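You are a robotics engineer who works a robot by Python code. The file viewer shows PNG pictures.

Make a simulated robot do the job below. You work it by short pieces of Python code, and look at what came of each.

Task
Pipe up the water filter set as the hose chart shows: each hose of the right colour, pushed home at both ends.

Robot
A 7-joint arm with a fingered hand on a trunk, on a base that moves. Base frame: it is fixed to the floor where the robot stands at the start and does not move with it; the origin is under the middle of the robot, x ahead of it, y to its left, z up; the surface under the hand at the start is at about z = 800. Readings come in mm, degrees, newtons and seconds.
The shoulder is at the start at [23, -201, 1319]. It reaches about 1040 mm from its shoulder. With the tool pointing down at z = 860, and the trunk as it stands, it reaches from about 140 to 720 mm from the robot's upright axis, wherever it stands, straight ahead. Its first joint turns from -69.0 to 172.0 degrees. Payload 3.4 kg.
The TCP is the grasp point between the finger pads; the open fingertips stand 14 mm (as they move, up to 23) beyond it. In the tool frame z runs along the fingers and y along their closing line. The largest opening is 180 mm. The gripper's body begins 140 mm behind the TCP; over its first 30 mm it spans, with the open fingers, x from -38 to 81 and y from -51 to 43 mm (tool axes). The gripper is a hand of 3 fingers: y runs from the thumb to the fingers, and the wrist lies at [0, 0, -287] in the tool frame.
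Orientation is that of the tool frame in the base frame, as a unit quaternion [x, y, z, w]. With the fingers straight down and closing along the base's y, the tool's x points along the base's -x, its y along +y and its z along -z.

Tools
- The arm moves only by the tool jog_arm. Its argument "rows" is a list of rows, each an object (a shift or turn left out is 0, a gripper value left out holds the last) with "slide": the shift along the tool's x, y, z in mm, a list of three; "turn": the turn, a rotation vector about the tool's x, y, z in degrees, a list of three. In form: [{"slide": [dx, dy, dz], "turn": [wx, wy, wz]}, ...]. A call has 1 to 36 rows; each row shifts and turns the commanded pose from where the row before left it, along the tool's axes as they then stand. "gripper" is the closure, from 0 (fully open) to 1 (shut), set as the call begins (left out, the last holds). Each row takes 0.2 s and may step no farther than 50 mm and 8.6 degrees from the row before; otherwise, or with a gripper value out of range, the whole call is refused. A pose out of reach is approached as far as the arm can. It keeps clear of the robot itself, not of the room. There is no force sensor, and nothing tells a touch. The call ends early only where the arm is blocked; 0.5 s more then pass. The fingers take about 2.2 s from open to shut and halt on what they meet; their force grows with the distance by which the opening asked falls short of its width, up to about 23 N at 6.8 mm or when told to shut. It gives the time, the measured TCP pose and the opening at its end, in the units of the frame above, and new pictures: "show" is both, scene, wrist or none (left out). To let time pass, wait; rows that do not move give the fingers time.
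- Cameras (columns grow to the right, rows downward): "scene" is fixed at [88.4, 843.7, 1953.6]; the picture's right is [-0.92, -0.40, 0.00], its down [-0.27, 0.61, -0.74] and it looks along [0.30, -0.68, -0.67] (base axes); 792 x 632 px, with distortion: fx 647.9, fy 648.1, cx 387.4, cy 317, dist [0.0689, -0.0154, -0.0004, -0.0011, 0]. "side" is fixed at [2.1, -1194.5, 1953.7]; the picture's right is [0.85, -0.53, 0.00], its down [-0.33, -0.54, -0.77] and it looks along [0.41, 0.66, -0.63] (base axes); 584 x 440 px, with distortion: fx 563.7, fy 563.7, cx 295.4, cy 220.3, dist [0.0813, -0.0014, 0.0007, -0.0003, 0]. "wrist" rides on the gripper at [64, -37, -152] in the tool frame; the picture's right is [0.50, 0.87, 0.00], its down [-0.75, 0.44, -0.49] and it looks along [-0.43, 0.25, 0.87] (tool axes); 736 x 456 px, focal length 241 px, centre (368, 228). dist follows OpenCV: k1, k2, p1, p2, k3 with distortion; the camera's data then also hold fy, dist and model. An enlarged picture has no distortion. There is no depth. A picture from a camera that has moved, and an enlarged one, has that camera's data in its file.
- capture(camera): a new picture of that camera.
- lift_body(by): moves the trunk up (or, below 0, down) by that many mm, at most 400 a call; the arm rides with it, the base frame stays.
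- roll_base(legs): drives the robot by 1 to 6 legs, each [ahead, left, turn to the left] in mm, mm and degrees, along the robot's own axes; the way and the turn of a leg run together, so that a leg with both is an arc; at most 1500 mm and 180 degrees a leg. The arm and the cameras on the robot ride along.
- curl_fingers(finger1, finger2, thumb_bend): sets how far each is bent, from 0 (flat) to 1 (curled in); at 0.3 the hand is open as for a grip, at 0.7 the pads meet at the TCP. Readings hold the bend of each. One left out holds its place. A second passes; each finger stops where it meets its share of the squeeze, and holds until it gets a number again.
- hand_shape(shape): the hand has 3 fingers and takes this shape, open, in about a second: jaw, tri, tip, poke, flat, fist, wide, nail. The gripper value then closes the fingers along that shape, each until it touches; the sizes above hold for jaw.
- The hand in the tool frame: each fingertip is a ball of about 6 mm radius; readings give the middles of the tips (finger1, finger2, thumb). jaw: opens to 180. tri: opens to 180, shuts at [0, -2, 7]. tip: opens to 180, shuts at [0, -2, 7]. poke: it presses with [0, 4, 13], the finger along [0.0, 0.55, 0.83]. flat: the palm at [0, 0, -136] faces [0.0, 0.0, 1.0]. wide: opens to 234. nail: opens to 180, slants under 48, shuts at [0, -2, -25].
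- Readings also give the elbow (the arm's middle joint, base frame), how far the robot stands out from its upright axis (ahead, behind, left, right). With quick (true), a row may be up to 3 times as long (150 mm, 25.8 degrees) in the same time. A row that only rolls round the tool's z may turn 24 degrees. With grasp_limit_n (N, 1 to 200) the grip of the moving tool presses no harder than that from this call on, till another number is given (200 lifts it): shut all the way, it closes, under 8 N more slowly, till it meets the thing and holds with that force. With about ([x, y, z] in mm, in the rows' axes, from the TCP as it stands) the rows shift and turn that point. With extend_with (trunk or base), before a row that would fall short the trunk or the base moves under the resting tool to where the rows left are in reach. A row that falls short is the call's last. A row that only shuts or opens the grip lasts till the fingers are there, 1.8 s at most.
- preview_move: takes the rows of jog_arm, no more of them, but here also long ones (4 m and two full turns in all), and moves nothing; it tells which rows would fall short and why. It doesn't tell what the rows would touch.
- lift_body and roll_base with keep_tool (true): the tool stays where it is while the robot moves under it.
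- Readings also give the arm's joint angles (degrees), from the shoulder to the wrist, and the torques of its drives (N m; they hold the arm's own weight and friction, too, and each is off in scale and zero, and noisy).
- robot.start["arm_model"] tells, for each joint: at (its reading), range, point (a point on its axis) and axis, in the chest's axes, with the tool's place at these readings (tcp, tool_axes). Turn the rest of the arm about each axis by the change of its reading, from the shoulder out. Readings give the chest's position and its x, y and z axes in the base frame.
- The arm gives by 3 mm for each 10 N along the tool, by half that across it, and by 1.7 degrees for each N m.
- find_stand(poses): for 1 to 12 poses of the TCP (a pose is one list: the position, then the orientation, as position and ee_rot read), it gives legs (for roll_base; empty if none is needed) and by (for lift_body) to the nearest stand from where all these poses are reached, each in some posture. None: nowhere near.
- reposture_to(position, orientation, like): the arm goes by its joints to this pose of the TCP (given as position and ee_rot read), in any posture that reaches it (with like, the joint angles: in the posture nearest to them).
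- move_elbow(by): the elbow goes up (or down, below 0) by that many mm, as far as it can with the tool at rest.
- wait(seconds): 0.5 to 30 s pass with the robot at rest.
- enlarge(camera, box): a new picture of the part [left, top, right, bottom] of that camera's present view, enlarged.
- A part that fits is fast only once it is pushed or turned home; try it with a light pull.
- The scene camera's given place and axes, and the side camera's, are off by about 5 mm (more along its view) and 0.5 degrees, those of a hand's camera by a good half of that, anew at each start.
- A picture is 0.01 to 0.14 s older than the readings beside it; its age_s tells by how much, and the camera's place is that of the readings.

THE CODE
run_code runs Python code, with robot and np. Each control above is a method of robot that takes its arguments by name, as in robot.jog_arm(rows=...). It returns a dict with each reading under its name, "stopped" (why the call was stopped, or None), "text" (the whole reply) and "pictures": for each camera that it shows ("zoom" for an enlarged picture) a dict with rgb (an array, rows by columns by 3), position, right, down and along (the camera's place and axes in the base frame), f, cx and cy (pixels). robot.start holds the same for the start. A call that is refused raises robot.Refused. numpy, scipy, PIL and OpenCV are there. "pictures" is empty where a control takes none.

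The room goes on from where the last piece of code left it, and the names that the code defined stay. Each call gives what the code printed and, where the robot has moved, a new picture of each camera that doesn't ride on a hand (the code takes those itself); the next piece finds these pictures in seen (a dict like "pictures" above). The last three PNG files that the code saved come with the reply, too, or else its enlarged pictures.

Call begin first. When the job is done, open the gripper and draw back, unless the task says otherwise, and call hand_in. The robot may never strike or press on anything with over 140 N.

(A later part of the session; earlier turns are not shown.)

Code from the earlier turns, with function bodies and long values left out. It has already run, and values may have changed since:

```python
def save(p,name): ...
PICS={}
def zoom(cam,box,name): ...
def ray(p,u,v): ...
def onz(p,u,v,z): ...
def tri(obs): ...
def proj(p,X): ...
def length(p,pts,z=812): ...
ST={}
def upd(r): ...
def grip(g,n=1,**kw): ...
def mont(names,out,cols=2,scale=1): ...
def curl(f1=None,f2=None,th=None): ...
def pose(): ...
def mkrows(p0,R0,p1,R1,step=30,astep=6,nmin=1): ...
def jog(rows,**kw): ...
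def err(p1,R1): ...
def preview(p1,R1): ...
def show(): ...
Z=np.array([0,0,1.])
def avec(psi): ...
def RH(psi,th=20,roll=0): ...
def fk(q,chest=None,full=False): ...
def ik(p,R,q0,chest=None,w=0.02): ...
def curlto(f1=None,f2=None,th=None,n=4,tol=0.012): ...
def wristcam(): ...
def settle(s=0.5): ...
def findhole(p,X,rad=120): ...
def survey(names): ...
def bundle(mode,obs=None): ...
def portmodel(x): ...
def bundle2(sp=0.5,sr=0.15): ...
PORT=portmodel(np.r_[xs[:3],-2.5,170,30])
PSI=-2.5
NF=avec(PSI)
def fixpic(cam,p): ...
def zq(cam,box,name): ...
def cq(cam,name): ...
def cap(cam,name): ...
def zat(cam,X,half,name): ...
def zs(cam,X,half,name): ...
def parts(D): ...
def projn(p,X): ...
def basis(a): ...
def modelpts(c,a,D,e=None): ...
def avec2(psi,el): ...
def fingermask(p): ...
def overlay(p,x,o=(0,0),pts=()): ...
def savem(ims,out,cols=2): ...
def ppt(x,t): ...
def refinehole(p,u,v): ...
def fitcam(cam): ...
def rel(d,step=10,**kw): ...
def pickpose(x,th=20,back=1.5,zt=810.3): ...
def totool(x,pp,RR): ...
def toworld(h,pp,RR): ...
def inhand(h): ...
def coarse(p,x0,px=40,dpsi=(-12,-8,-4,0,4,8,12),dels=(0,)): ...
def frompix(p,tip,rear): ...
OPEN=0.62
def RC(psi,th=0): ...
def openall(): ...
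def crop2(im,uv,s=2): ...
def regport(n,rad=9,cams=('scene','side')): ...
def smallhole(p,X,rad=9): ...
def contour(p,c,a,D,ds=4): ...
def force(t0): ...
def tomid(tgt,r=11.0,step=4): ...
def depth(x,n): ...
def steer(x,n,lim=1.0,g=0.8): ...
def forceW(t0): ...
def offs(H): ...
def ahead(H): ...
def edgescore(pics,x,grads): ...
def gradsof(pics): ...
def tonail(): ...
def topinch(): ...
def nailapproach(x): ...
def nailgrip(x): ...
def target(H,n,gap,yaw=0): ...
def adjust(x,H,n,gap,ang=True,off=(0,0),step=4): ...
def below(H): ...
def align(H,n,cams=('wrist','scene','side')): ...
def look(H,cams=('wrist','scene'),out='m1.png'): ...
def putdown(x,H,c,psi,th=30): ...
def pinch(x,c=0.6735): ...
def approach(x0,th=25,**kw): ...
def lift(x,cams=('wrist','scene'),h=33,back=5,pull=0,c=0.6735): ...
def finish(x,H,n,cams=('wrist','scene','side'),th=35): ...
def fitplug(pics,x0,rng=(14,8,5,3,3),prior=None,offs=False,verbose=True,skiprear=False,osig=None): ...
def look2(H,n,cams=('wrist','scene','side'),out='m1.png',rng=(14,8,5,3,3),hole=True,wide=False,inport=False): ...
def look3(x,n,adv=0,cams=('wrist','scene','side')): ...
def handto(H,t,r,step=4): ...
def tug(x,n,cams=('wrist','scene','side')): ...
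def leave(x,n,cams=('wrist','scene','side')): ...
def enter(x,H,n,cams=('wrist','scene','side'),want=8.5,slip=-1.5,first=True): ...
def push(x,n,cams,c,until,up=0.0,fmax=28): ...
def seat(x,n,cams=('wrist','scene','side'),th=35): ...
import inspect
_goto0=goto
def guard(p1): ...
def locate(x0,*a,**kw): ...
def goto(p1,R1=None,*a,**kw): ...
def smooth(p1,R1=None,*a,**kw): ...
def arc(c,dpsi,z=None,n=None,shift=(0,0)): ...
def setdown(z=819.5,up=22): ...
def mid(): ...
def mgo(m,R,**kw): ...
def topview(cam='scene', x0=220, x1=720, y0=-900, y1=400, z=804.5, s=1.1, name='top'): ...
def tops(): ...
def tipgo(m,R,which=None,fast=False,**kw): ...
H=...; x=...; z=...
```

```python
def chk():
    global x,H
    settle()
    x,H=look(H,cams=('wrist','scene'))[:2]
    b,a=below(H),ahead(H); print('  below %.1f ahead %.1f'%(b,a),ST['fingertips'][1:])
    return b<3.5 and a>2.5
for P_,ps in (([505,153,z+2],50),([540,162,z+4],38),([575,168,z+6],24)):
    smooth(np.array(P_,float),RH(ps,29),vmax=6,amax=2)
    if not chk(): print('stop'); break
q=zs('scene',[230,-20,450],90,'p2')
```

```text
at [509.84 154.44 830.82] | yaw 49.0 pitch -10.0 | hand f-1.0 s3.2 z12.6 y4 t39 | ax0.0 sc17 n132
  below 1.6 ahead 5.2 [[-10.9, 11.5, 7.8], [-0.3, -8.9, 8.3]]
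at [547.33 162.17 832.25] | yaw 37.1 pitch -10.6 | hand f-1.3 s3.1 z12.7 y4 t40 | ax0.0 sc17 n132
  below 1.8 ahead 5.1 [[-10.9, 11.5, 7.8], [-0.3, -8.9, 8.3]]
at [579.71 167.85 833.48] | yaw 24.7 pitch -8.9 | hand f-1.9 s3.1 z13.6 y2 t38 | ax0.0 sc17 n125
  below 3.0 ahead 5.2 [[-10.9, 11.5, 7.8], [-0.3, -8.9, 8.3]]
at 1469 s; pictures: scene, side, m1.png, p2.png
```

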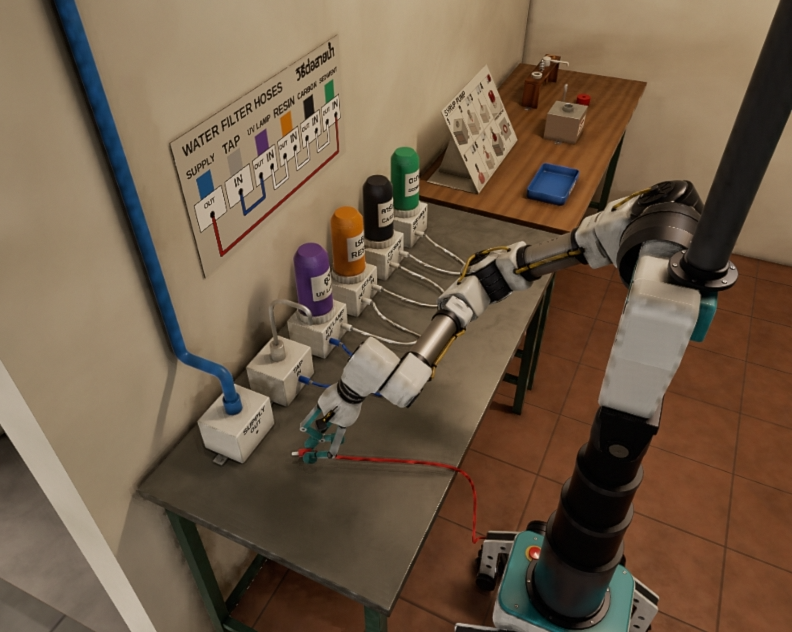

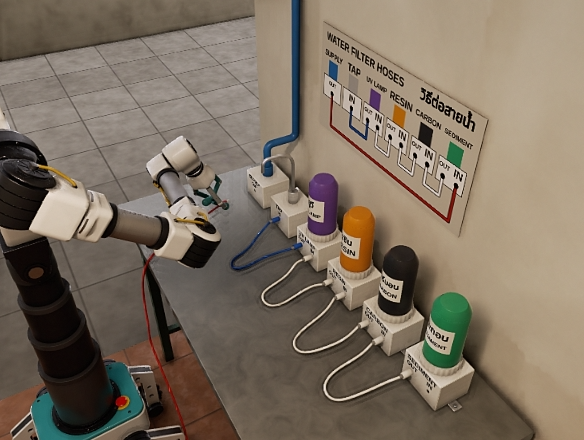

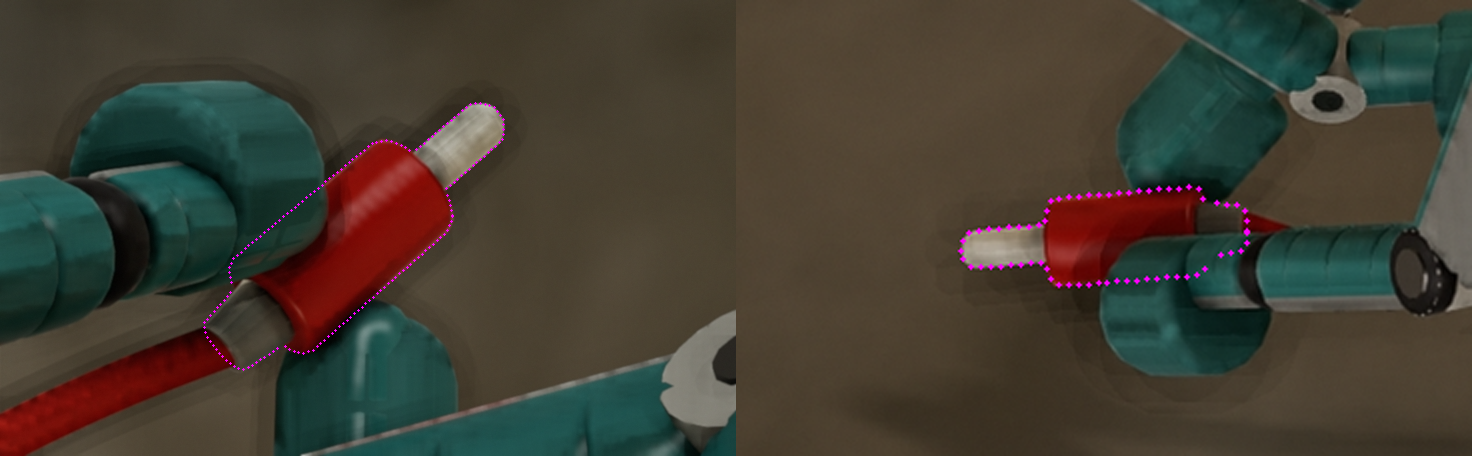

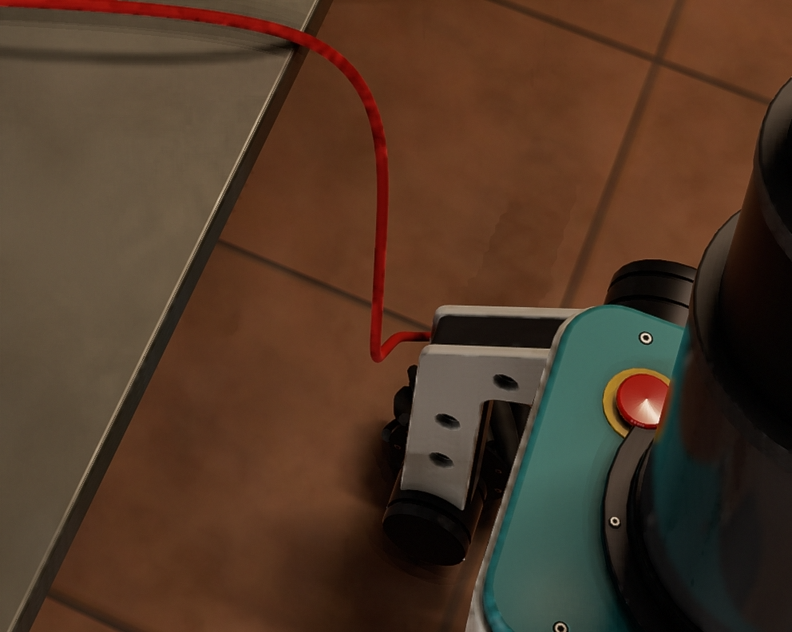

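```python
p,R=pose()
goto(np.r_[p[:2],826],R,step=4,fix=0)
goto(np.r_[p[:2],820],R,step=2,fix=0)
print(mid()); chk()
goto(np.r_[p[:2],818],R,step=1,fix=0)
print(mid()); chk()
```

```text
[573.14 167.69 809.69]
at [567.86 161.63 825.53] | yaw 21.6 pitch -14.3 | hand f-4.3 s3.3 z-9.8 y6 t43 | ax-4.5 sc1 n18 LOST?
  below -14.0 ahead -10.0 [[-10.9, 5.8, 6.8], [0.3, -12.3, 7.6]]
[570.64 166.99 808.09]
at [563.6  159.22 823.46] | yaw 21.1 pitch -15.8 | hand f-7.9 s3.8 z-10.8 y7 t45 | ax5.0 sc2 n23 LOST?
  below -12.0 ahead -13.5 [[-10.9, 5.8, 6.8], [0.3, -12.3, 7.6]]
at 1477 s; pictures: scene, side, m1.png
```

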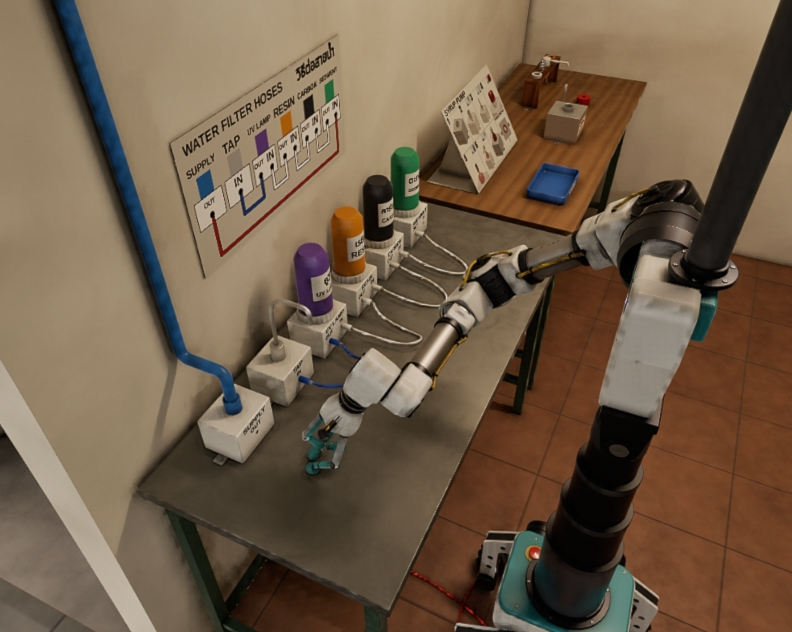

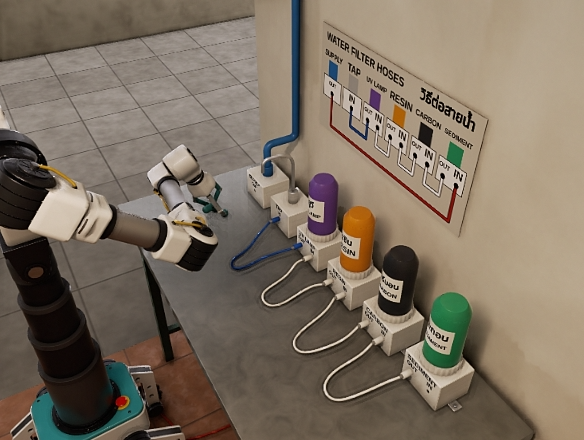

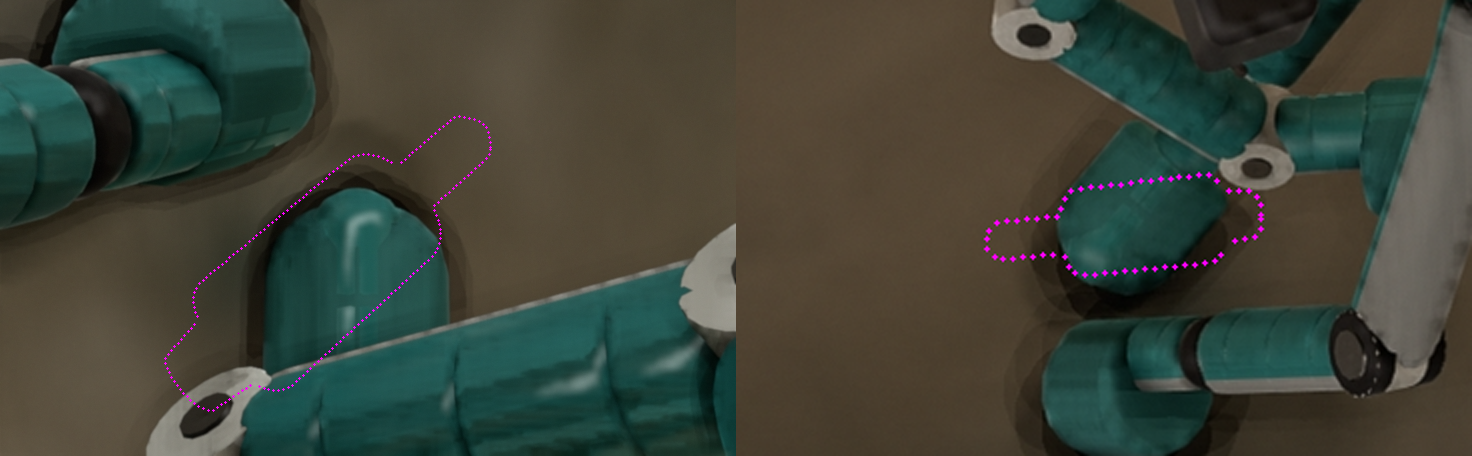

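```python
curl(1.0,OPEN,OPEN)
rel(Z*100,step=20)
q=zs('scene',[280,0,0],90,'p2')
q=zs('side',[280,-50,0],90,'p3')
print({k:ST[k] for k in ST if k not in('fingertips','bend')})
print(robot.start['arm_model'])
```

```text
{'stopped': None, 't': 1480.0, 'position': [571.6, 168.9, 917.2], 'ee_rot': [0.863, 0.439, 0.249, 0.011], 'finger_gap': 71.7, 'shape': 'fingers', 'joint angles': [56.8, 9.5, -82.3, 102.3, 31.6, -84.9, 123.7], 'joint torques': [20.8, -3.23, 8.52, 5.06, -1.17, 0.28, -0.1], 'elbow': [344.7, -234.3, 1107.2], 'trunk travel left (down, up)': [-426.0, 116.0], 'robot x, y, heading': [-3.1, -0.3, -0.0], 'stands out': [586.0, 256.0, 240.0, 295.0], 'chest position': [6.6, -3.3, 1319.7], 'chest axes': [[0.9999, -0.0015, -0.0113], [0.0015, 1.0, 0.0018], [0.0113, -0.0018, 0.9999]], "joints allow a turn about the tool's z of": [100.0, -350.0], 'stopped in row 17': 'the arm was blocked; the commanded pose is now the measured one'}
{'at': [90.85, 23.76, -67.66, 106.26, 96.8, -111.53, -6.2], 'range': [[-66.0, 170.0], [-23.0, 147.0], [-147.0, 147.0], [2.0, 144.0], [-164.0, 164.0], [-115.0, 115.0], [-172.0, 172.0]], 'point': [[15.7, -122.2, 0.9], [15.7, -197.2, 1.1], [121.4, -243.7, 3.2], [379.6, -325.0, 20.3], [421.9, -224.5, 65.7], [510.8, -7.8, 154.5], [511.5, -8.0, 99.6]], 'axis': [[0.0, -1.0, 0.0029], [0.0181, -0.0029, -0.9998], [0.9151, -0.4029, 0.0177], [-0.1699, -0.3452, 0.923], [0.0949, 0.9266, 0.364], [0.9941, -0.1075, 0.0145], [0.014, -0.0048, -0.9999]], 'slides': [False, False, False, False, False, False, False], 'tcp': [514.8, -9.2, -132.6], 'tool_axes': [[-0.9999, -0.0005, -0.014], [-0.0004, 1.0, -0.0048], [0.014, -0.0048, -0.9999]]}
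at 1480 s; pictures: scene, side, p2.png, p3.png
```

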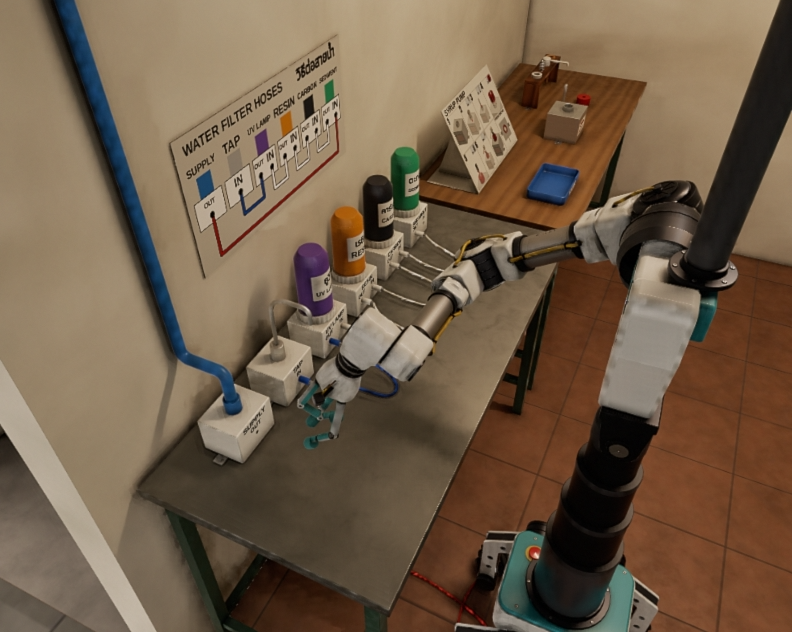

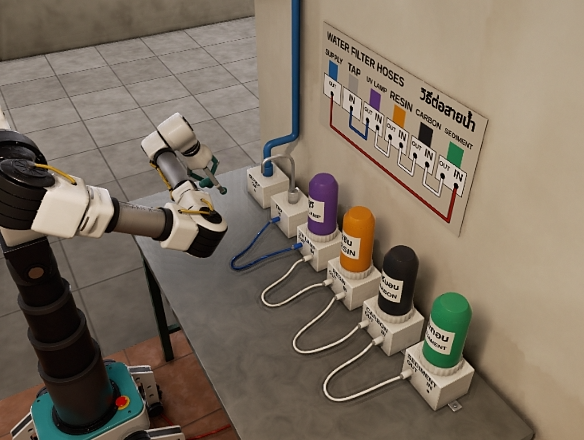

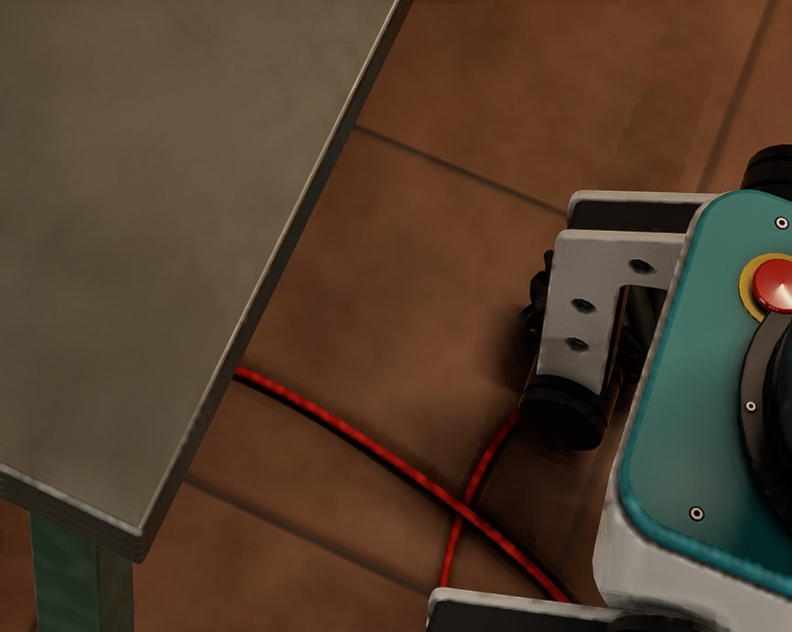

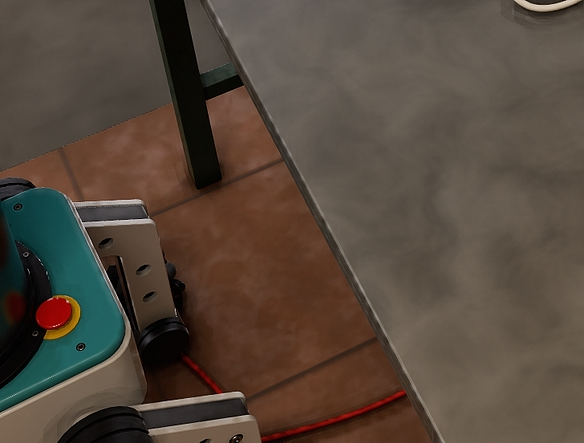

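```python
P=PICS['p2']
for nm,pts in dict(a=[(237,373),(350,428),(465,512),(565,598)],b=[(517,418),(480,470),(460,520),(444,586)]).items():
    print(nm,[np.round(onz(P,*q,4)[:2]).tolist() for q in pts])
print('wheel bracket',np.round(onz(P,570,195,200)),np.round(onz(P,430,592,200)))
from scipy.spatial.transform import Rotation as Rot
CAMP=np.array([64,-37,-152.]); CAMA=np.array([-0.43,0.25,0.87]); CAMA/=np.linalg.norm(CAMA)
def Rdown(yaw):
    # tool z straight down, tool x at this heading
    a=np.radians(yaw); X=np.array([np.cos(a),np.sin(a),0]); Zt=np.array([0,0,-1.]); return np.c_[X,np.cross(Zt,X),Zt]
print(RH(0,0))
for P_,R_ in (([330,-60,950],RH(90,0)),([260,-60,950],RH(90,0)),([230,-330,950],RH(90,0))):
    P_=np.array(P_,float); print(P_+R_@CAMP,R_@CAMA,preview(P_,R_)['text'][:250])
```

```text
a [[423.0, -70.0], [336.0, -64.0], [244.0, -40.0], [165.0, -12.0]]
b [[232.0, -117.0], [244.0, -72.0], [245.0, -34.0], [241.0, 13.0]]
wheel bracket [ 232. -180.  200.] [232. 103. 200.]
[[ 0.87  0.5   0.  ]
 [ 0.5  -0.87  0.  ]
 [ 0.    0.   -1.  ]]
[ 265.96  -23.07 1102.  ] [ 0.43 -0.25 -0.87] would fall short: row 5 (row 5: joint 4, 6 at its end (1 is at the shoulder); short by 8.0 mm and 2.0 degrees; another posture of the arm reaches the last pose; with extend_with the robot looks for a place from which the rows are in reach)
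fingertips
[ 195.96  -23.07 1102.  ] [ 0.43 -0.25 -0.87] would fall short: row 4, 5 (row 4: joint 4, 6 at its end (1 is at the shoulder); short by 14.0 mm and 2.0 degrees; another posture of the arm reaches the last pose; with extend_with the robot looks for a place from which the rows are in reach)
finger
[ 165.96 -293.07 1102.  ] [ 0.43 -0.25 -0.87] would fall short: row 4, 5, 6, 7 (row 4: joint 4, 6 at its end (1 is at the shoulder); short by 23.0 mm and 2.0 degrees; another posture of the arm reaches the last pose; with extend_with the robot looks for a place from which the rows are in reach)
at 1480 s; pictures: scene, side
```

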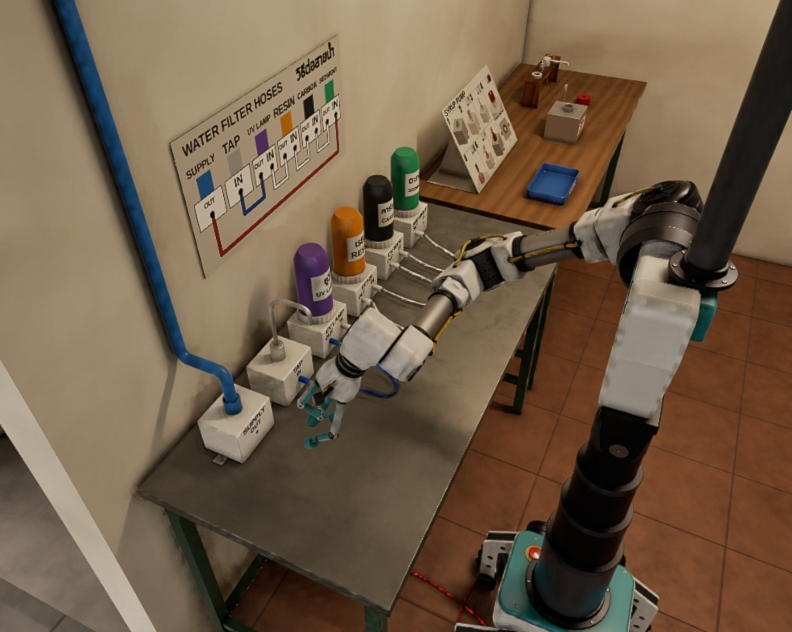

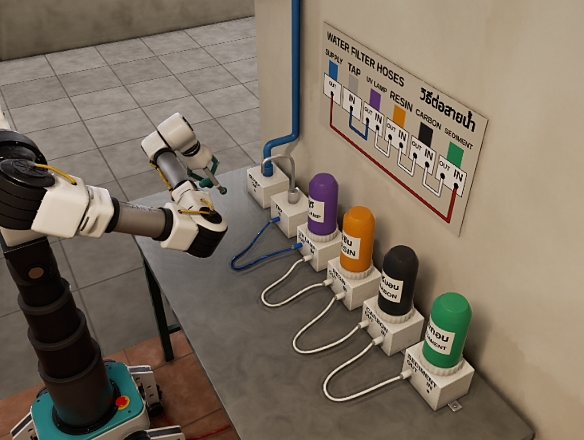

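```python
for P_,R_ in (([275,40,870],RH(90,0)),([275,0,870],RH(120,0)),([275,60,880],RH(120,0))):
    P_=np.array(P_,float); print(P_+R_@CAMP,R_@CAMA,preview(P_,R_)['text'][:150])
P_,R_=np.array([275,40,870.]),RH(120,0)
if 'every row' in preview(P_,R_)['text']:
    goto(np.array([400,90,900.]),RH(80,10)); goto(P_,R_,step=20); settle()
    cap('wrist','w0')
    q=zs('wrist',[230,-30,0],95,'w1')
    print(ST['joint angles'])
```

```text
[ 210.96   76.93 1022.  ] [ 0.43 -0.25 -0.87] every row is in reach
fingertips at the last pose, as now bent (base frame): [[274.0, -2.0, 940.0], [296.0, 29.0, 863.0], [254.0, 30.0, 863.0]]
[ 201.07   -0.04 1022.  ] [ 0.5   0.   -0.87] every row is in reach
fingertips at the last pose, as now bent (base frame): [[296.0, -37.0, 940.0], [299.0, 2.0, 863.0], [262.0, -19.0, 863.0]]
[ 201.07   59.96 1032.  ] [ 0.5   0.   -0.87] every row is in reach
fingertips at the last pose, as now bent (base frame): [[296.0, 23.0, 950.0], [299.0, 62.0, 873.0], [263.0, 41.0, 873.0]]
[65.2, 21.7, -102.7, 137.2, 58.1, -93.3, 57.3]
at 1485 s; pictures: scene, side, w0.png, w1.png
```

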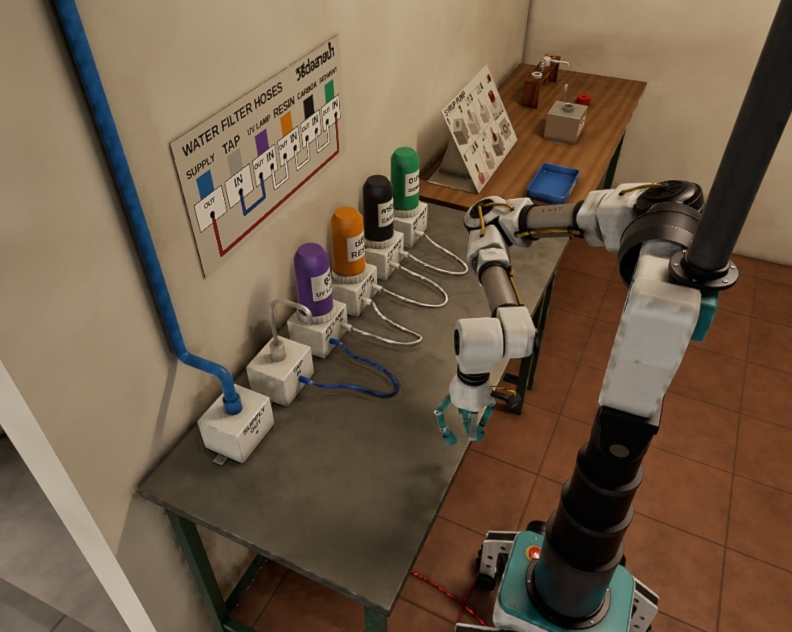

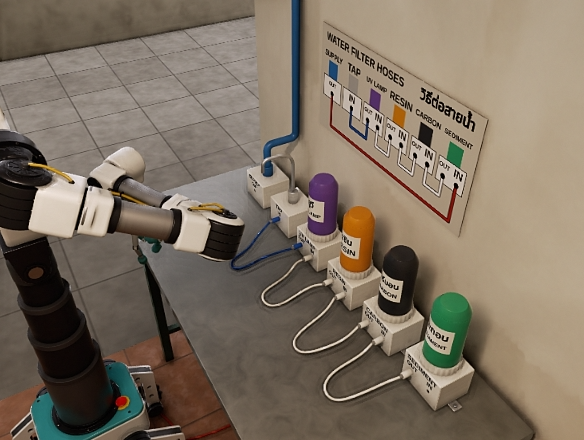

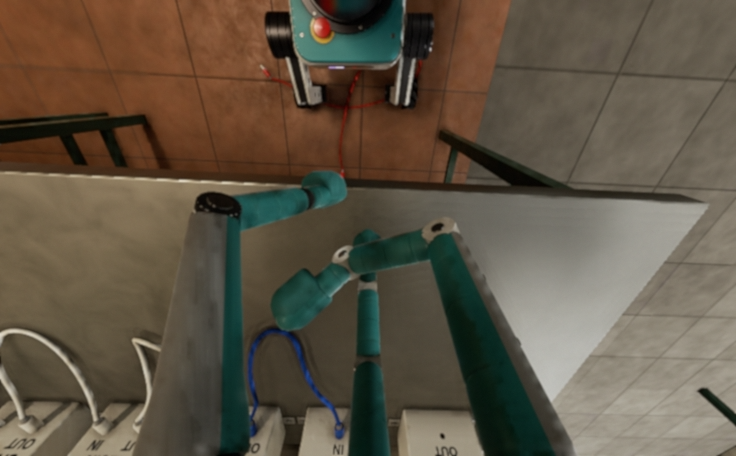

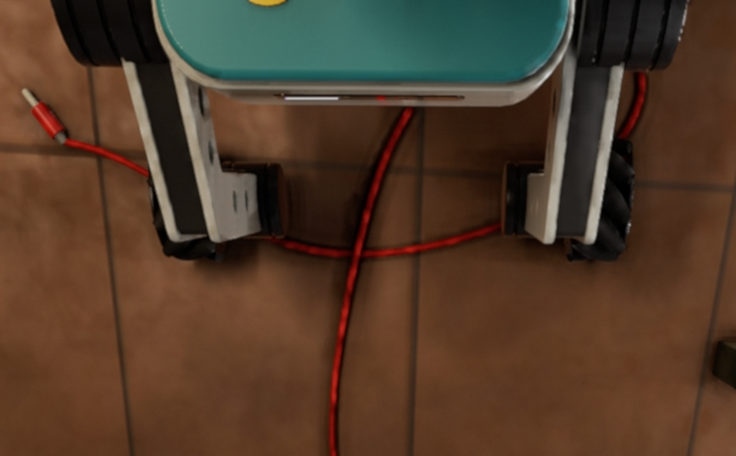

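```python
P=PICS['w1']
print('r1',onz(P,27,93,7.5),onz(P,63,140,7.5))
print([np.round(onz(P,*q,4)[:2]).tolist() for q in [(150,178),(275,240),(355,254),(497,229),(625,133),(642,78),(410,110),(335,450)]])
goto(np.array([360,180,950.]),RH(180,0))
P_,R_=np.array([360,280,1000.]),RH(270,0)
t=preview(P_,R_)['text'];print(t[:200])
if 'every row' in t:
    goto(P_,R_); settle(); cap('wrist','w0'); print(ST['joint angles'])
```

```text
r1 [ 123.09 -334.02    7.5 ] [ 159.05 -308.44    7.5 ]
[[189.0, -234.0], [240.0, -120.0], [252.0, -43.0], [230.0, 94.0], [151.0, 210.0], [109.0, 221.0], [134.0, 12.0], [441.0, -72.0]]
every row is in reach
fingertips at the last pose, as now bent (base frame): [[362.0, 325.0, 1068.0], [341.0, 293.0, 991.0], [382.0, 292.0, 991.0]]
[86.6, -12.6, -92.7, 98.3, 85.7, -89.0, -99.3]
at 1494 s; pictures: scene, side, w0.png
```

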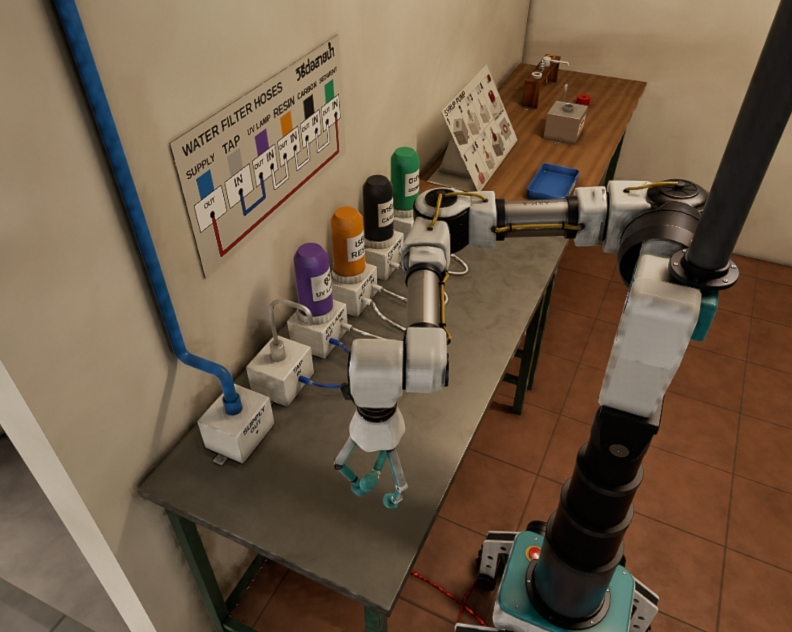

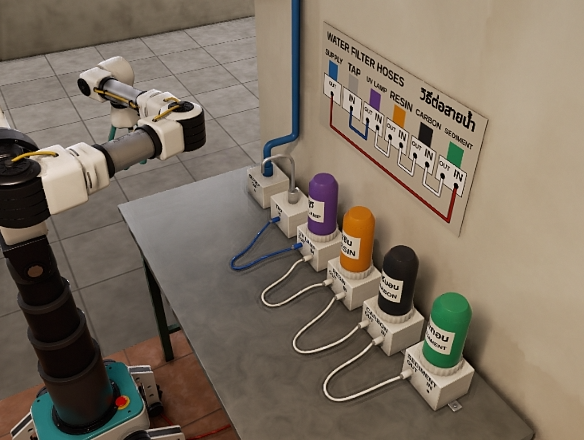

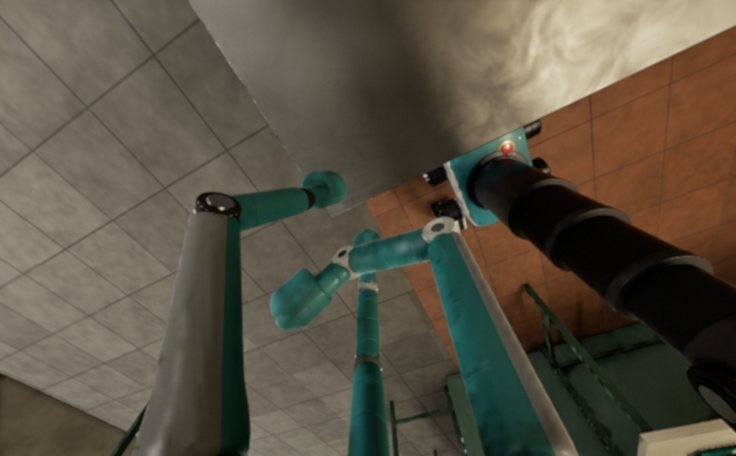

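```python
P=PICS['w0']
for q in [(527,285),(392,402),(530,352),(640,325),(448,376),(368,202),(455,370),(736,300),(736,28)]:
    print(q,np.round(onz(P,*q,0)))
q=zs('wrist',[-1100,0,300],150,'w1')
```

```text
(527, 285) [-992. -115.    0.]
(392, 402) [-1827.  1257.     0.]
(530, 352) [-1702.     9.     0.]
(640, 325) [-1775.  -734.     0.]
(448, 376) [-1691.   669.     0.]
(368, 202) [ -5. 479.   0.]
(455, 370) [-1639.   589.     0.]
(736, 300) [-1814. -1292.     0.]
(736, 28) [  -73. -1069.     0.]
at 1494 s; pictures: w1.png
```

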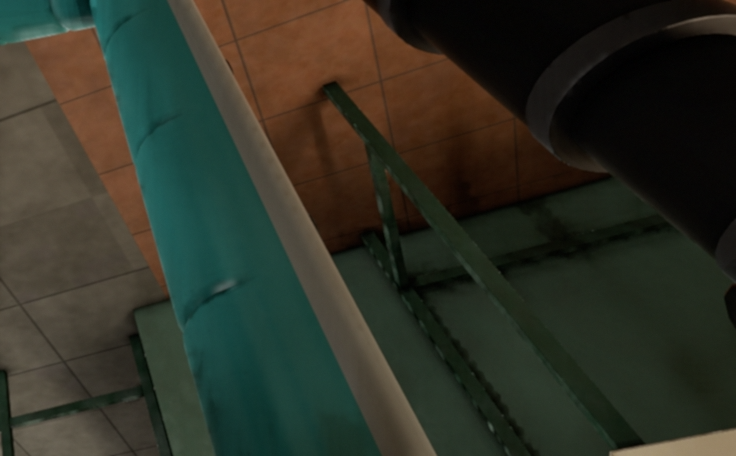

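```python
goto(np.array([380,180,980.]),RH(190,0))
goto(np.array([380,40,950.]),RH(120,0))
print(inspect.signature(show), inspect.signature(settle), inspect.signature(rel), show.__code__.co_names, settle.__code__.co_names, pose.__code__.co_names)
r=robot.roll_base(legs=[[-120,0,0]])
print(r['text'])
ST.update({k:v for k,v in r.items() if k not in('text','pictures')})
q=zs('scene',[200,-30,0],90,'p2')
q=zs('wrist',[180,-30,0],110,'w1')
```

```text
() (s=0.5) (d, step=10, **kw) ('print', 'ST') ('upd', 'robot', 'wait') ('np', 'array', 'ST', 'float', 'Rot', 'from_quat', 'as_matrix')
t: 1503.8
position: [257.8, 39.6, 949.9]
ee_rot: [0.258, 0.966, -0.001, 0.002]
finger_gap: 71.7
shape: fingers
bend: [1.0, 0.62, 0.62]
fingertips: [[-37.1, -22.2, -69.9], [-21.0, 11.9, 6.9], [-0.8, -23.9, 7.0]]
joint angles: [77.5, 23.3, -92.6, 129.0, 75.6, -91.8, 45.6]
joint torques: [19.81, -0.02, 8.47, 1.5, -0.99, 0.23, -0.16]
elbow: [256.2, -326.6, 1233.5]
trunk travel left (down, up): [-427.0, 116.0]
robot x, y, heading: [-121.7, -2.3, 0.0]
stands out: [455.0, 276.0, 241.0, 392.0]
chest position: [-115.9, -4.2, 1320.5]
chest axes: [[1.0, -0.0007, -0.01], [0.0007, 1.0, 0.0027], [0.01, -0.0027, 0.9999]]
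at 1504 s; pictures: scene, side, p2.png, w1.png
```

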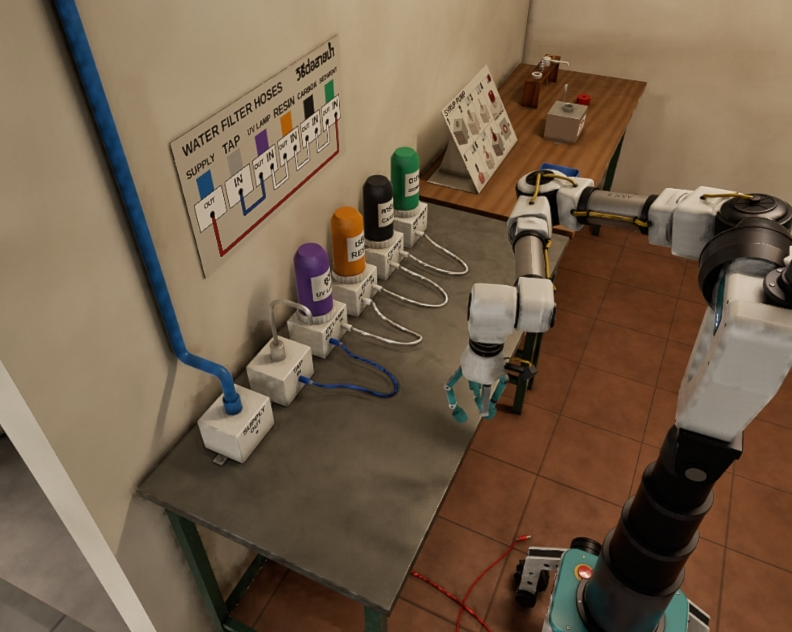

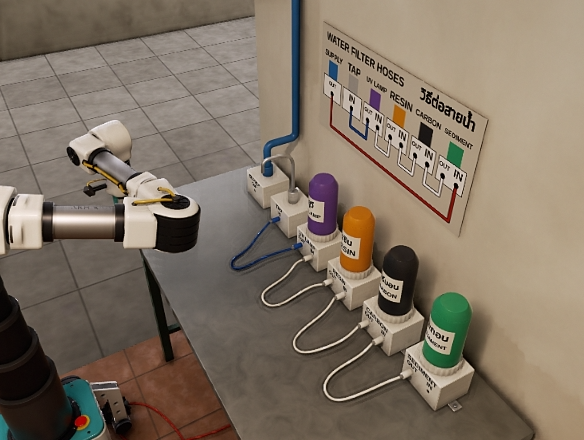

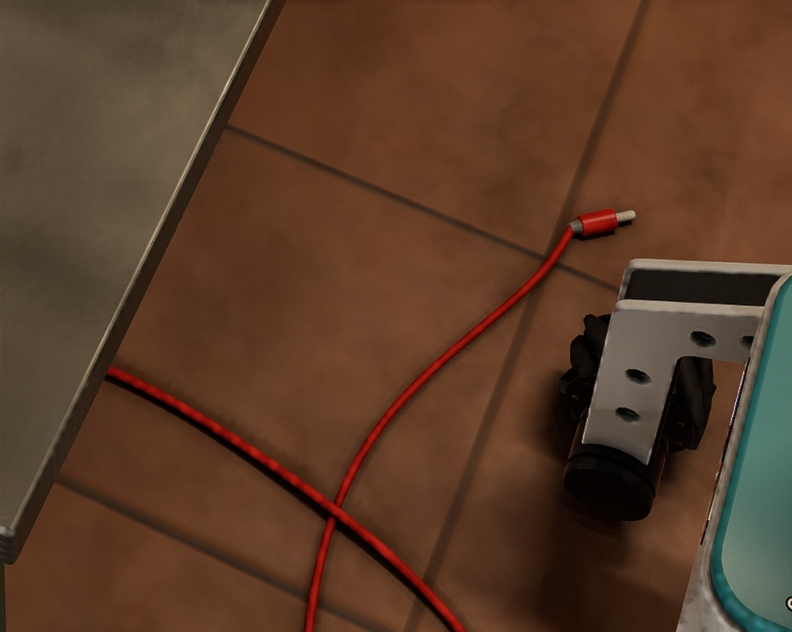

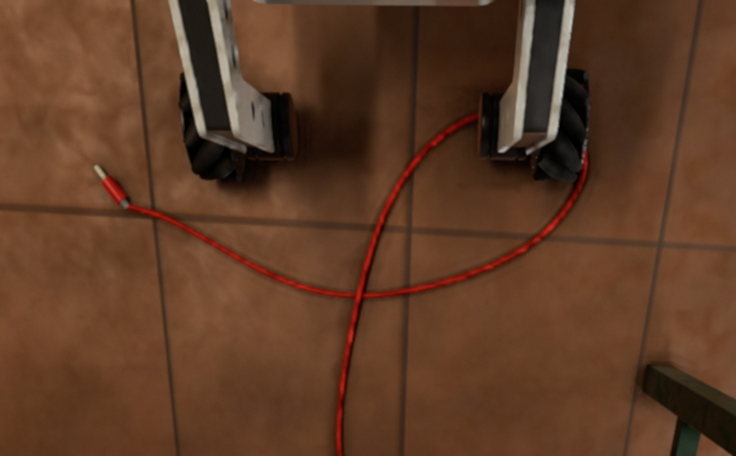

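```python
def roll(legs,**kw):
    r=robot.roll_base(legs=legs,**kw); upd(r)
    print('base',ST['robot x, y, heading'],'stopped',r['stopped'],'tcp',ST['position']); return r
roll([[-280,0,0]])
q=zs('wrist',[200,-30,0],110,'w1')
q=zs('side',[200,50,0],90,'p3')
```

```text
base [-402.8, -2.6, 0.0] stopped None tcp [-24.4, 40.2, 949.7]
at 1506 s; pictures: scene, side, w1.png, p3.png
```

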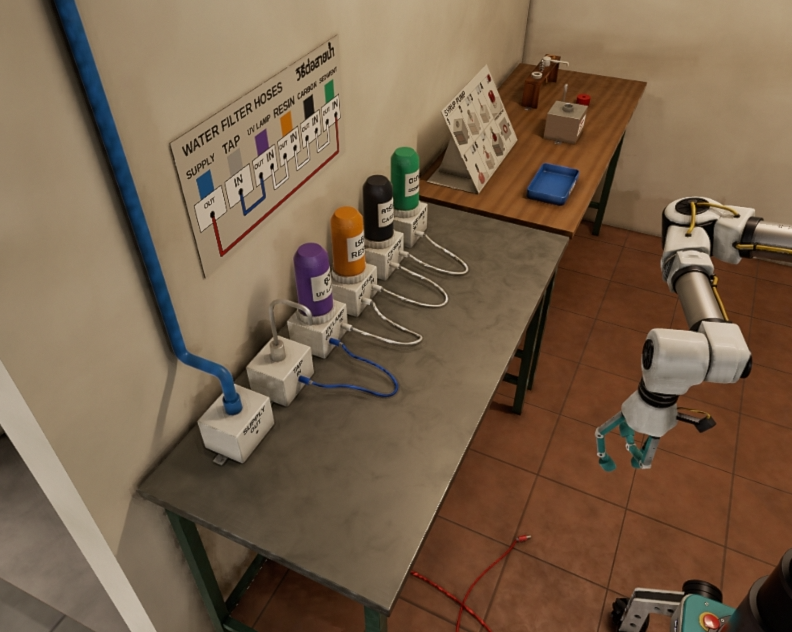

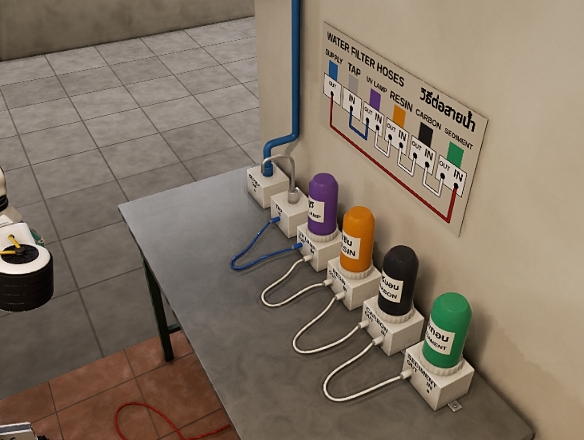

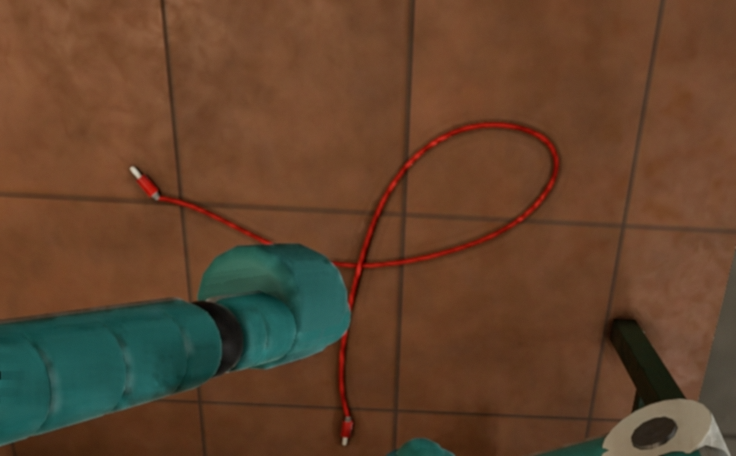

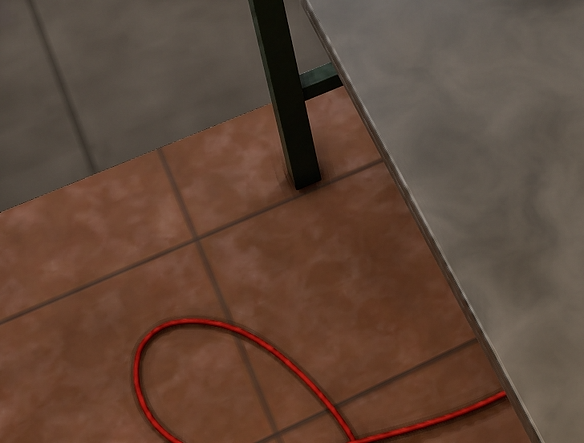

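```python
P=PICS['w1']
pts=[(345,440),(347,415),(343,360),(360,266),(380,205),(410,163),(450,133),(495,124),(535,133),(557,162),(540,200),(490,235),(420,258),(360,266),(270,242),(200,210),(158,197),(133,170)]
HP=np.array([onz(P,*q,4) for q in pts]); s=np.r_[0,np.cumsum(np.linalg.norm(np.diff(HP,axis=0),axis=1))]
for a,b in zip(HP,s): print(np.round(a[:2]),round(b))
print('leg',onz(P,622,325,0))
def pq(p,R): return [float(v) for v in p]+[float(v) for v in Rot.from_matrix(R).as_quat()]
for nm,ps in dict(cross=[pq([220,-35,12],RH(160,0))],apex=[pq([80,200,12],RH(45,0))],both=[pq([220,-35,12],RH(160,0)),pq([130,20,12],RH(130,0)),pq([80,200,12],RH(45,0))]).items():
    try: print(nm,robot.find_stand(poses=ps)['text'])
    except Exception as e: print(nm,e)
```

```text
[532. -72.] 0
[488. -67.] 45
[395. -70.] 137
[252. -41.] 283
[168. -11.] 372
[113.  29.] 440
[75. 80.] 504
[ 64. 138.] 563
[ 75. 190.] 616
[110. 221.] 663
[160. 203.] 716
[207. 138.] 796
[240.  43.] 897
[252. -41.] 982
[ 219. -163.] 1109
[ 176. -254.] 1209
[ 160. -308.] 1265
[ 125. -335.] 1310
leg [338.68 337.33   0.  ]
cross legs: [[300.0, 150.0, 0.0]]
by: -400.0
apex legs: [[150.0, 300.0, 0.0], [0.0, 0.0, 15.0]]
by: -400.0
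both legs: [[150.0, 150.0, 0.0], [0.0, 0.0, 30.0]]
by: -400.0
at 1506 s; pictures: scene, side
```

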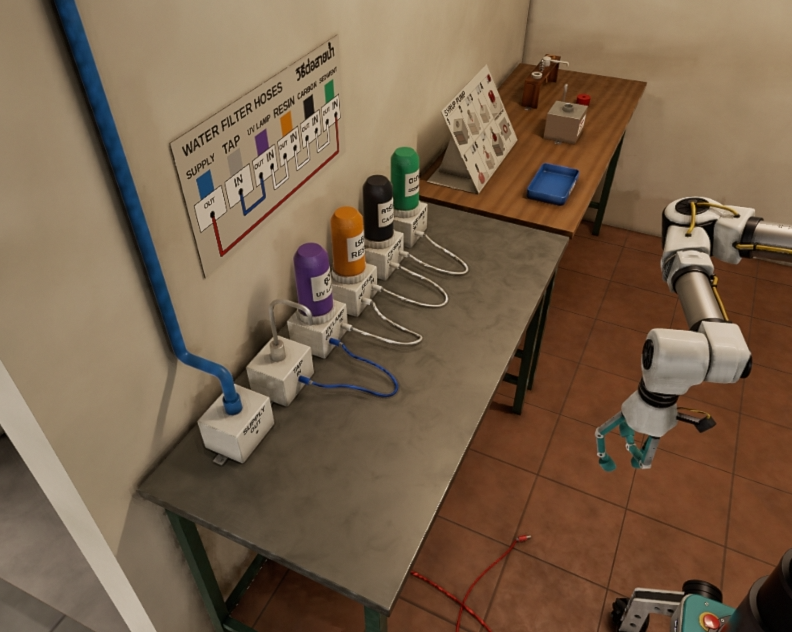

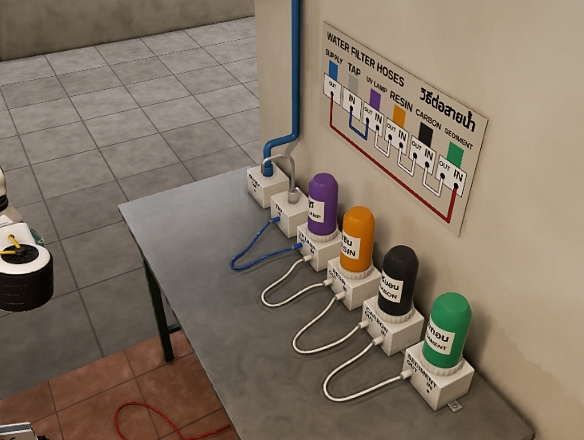

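```python
roll([[0,0,90]])
bx,by,bh=ST['robot x, y, heading']
roll([[40-by,-(-300-bx),0]])
p,R=pose(); print(p,R,ST['elbow'],ST['joint angles'])
```

```text
base [-403.7, 0.1, 89.9] stopped None tcp [-443.4, 378.9, 948.6]
base [-305.1, 39.3, 89.8] stopped None tcp [-355.0, 419.0, 949.7]
[-355.   419.   949.7] [[-0.49 -0.87  0.01]
 [-0.87  0.49  0.  ]
 [-0.01 -0.01 -1.  ]] [1.2, 426.2, 1234.8] [77.7, 20.3, -92.8, 127.0, 76.2, -92.5, 46.7]
at 1512 s; pictures: scene, side
```

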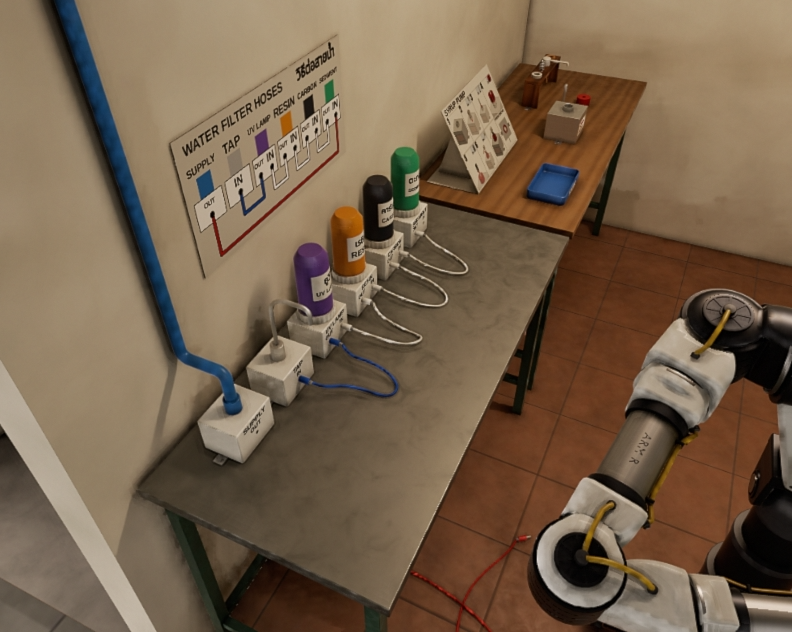

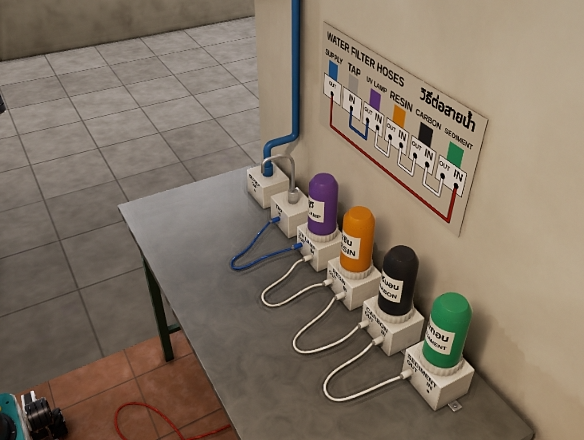

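```python
from scipy.spatial.transform import Slerp
def fly(p1,R1=None,seg=90,aseg=25,step=25,astep=6,say=True,xmax=262):
    p0,R0=pose(); p1=np.array(p1,float); R1=R0 if R1 is None else R1
    assert p1[2]>8 and (p1[2]>860 or p1[0]<xmax)
    t=preview(p1,R1)['text']
    if 'every row' not in t: print('NOT IN REACH',t[:330]); return False
    ang=np.degrees(Rot.from_matrix(R0.T@R1).magnitude())
    n=int(max(np.linalg.norm(p1-p0)/seg,ang/aseg))+1
    S=Slerp([0,1],Rot.from_matrix([R0,R1]))
    for i in range(1,n+1):
        _goto0(p0+(p1-p0)*i/n,S(i/n).as_matrix(),step=step,astep=astep,fix=(1 if i==n else 0))
        e=ST['elbow']
        if ST['stopped']: raise RuntimeError('stopped '+str(ST['stopped']))
        if e[0]>170 and 690<e[2]<900 and e[1]<480: raise RuntimeError('elbow near table %s'%e)
    if say: print(np.round(pose()[0]),'elbow',np.round(ST['elbow']),np.round(ST['joint angles']))
    return True
def body(by):
    r=robot.lift_body(by=by); upd(r); print('trunk',ST['trunk travel left (down, up)'],r['stopped'],ST['position'],ST['elbow'])
ok=fly([-200,470,750],RH(200,0)) and fly([-60,400,560],RH(180,0))
```

```text
[-197.  470.  749.] elbow [ 122.  331. 1166.] [  62.   41. -103.  115.   55.  -72.   33.]
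[-59. 401. 560.] elbow [ 158.  248. 1100.] [  43.   47. -107.   96.   40.  -49.   45.]
at 1524 s; pictures: scene, side
```

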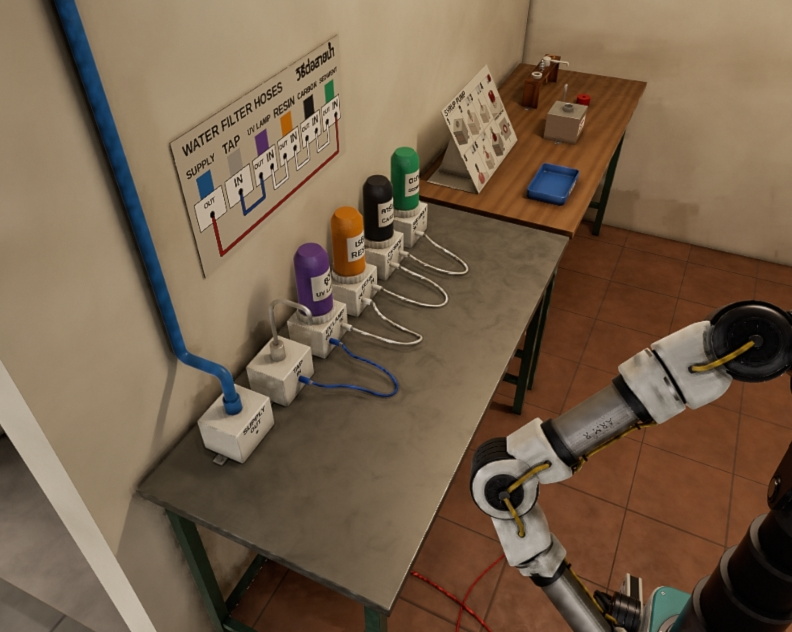

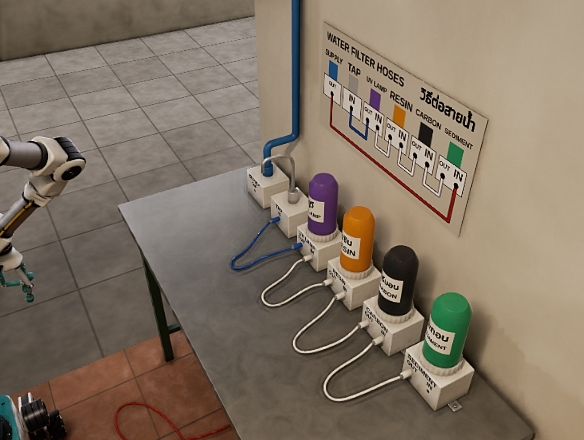

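```python
r=robot.move_elbow(by=-70); upd(r); print(ST['elbow'],ST['joint angles'],r['stopped'])
body(-200); body(-200)
print(ST['chest position'],ST['chest axes'])
cap('wrist','w0')
```

```text
[133.0, 152.1, 1030.8] [14.6, 42.3, -65.8, 94.3, 32.7, -64.0, 24.1] None
trunk [-227.0, 316.0] None [-57.9, 401.7, 360.3] [122.2, 125.1, 803.8]
trunk [-27.0, 516.0] None [-59.3, 401.2, 160.1] [117.5, 121.0, 605.3]
[-300.0, 194.5, 920.8] [[-0.0047, 0.8622, -0.5066], [-1.0, -0.003, 0.0043], [0.0021, 0.5066, 0.8622]]
at 1532 s; pictures: scene, side, w0.png
```

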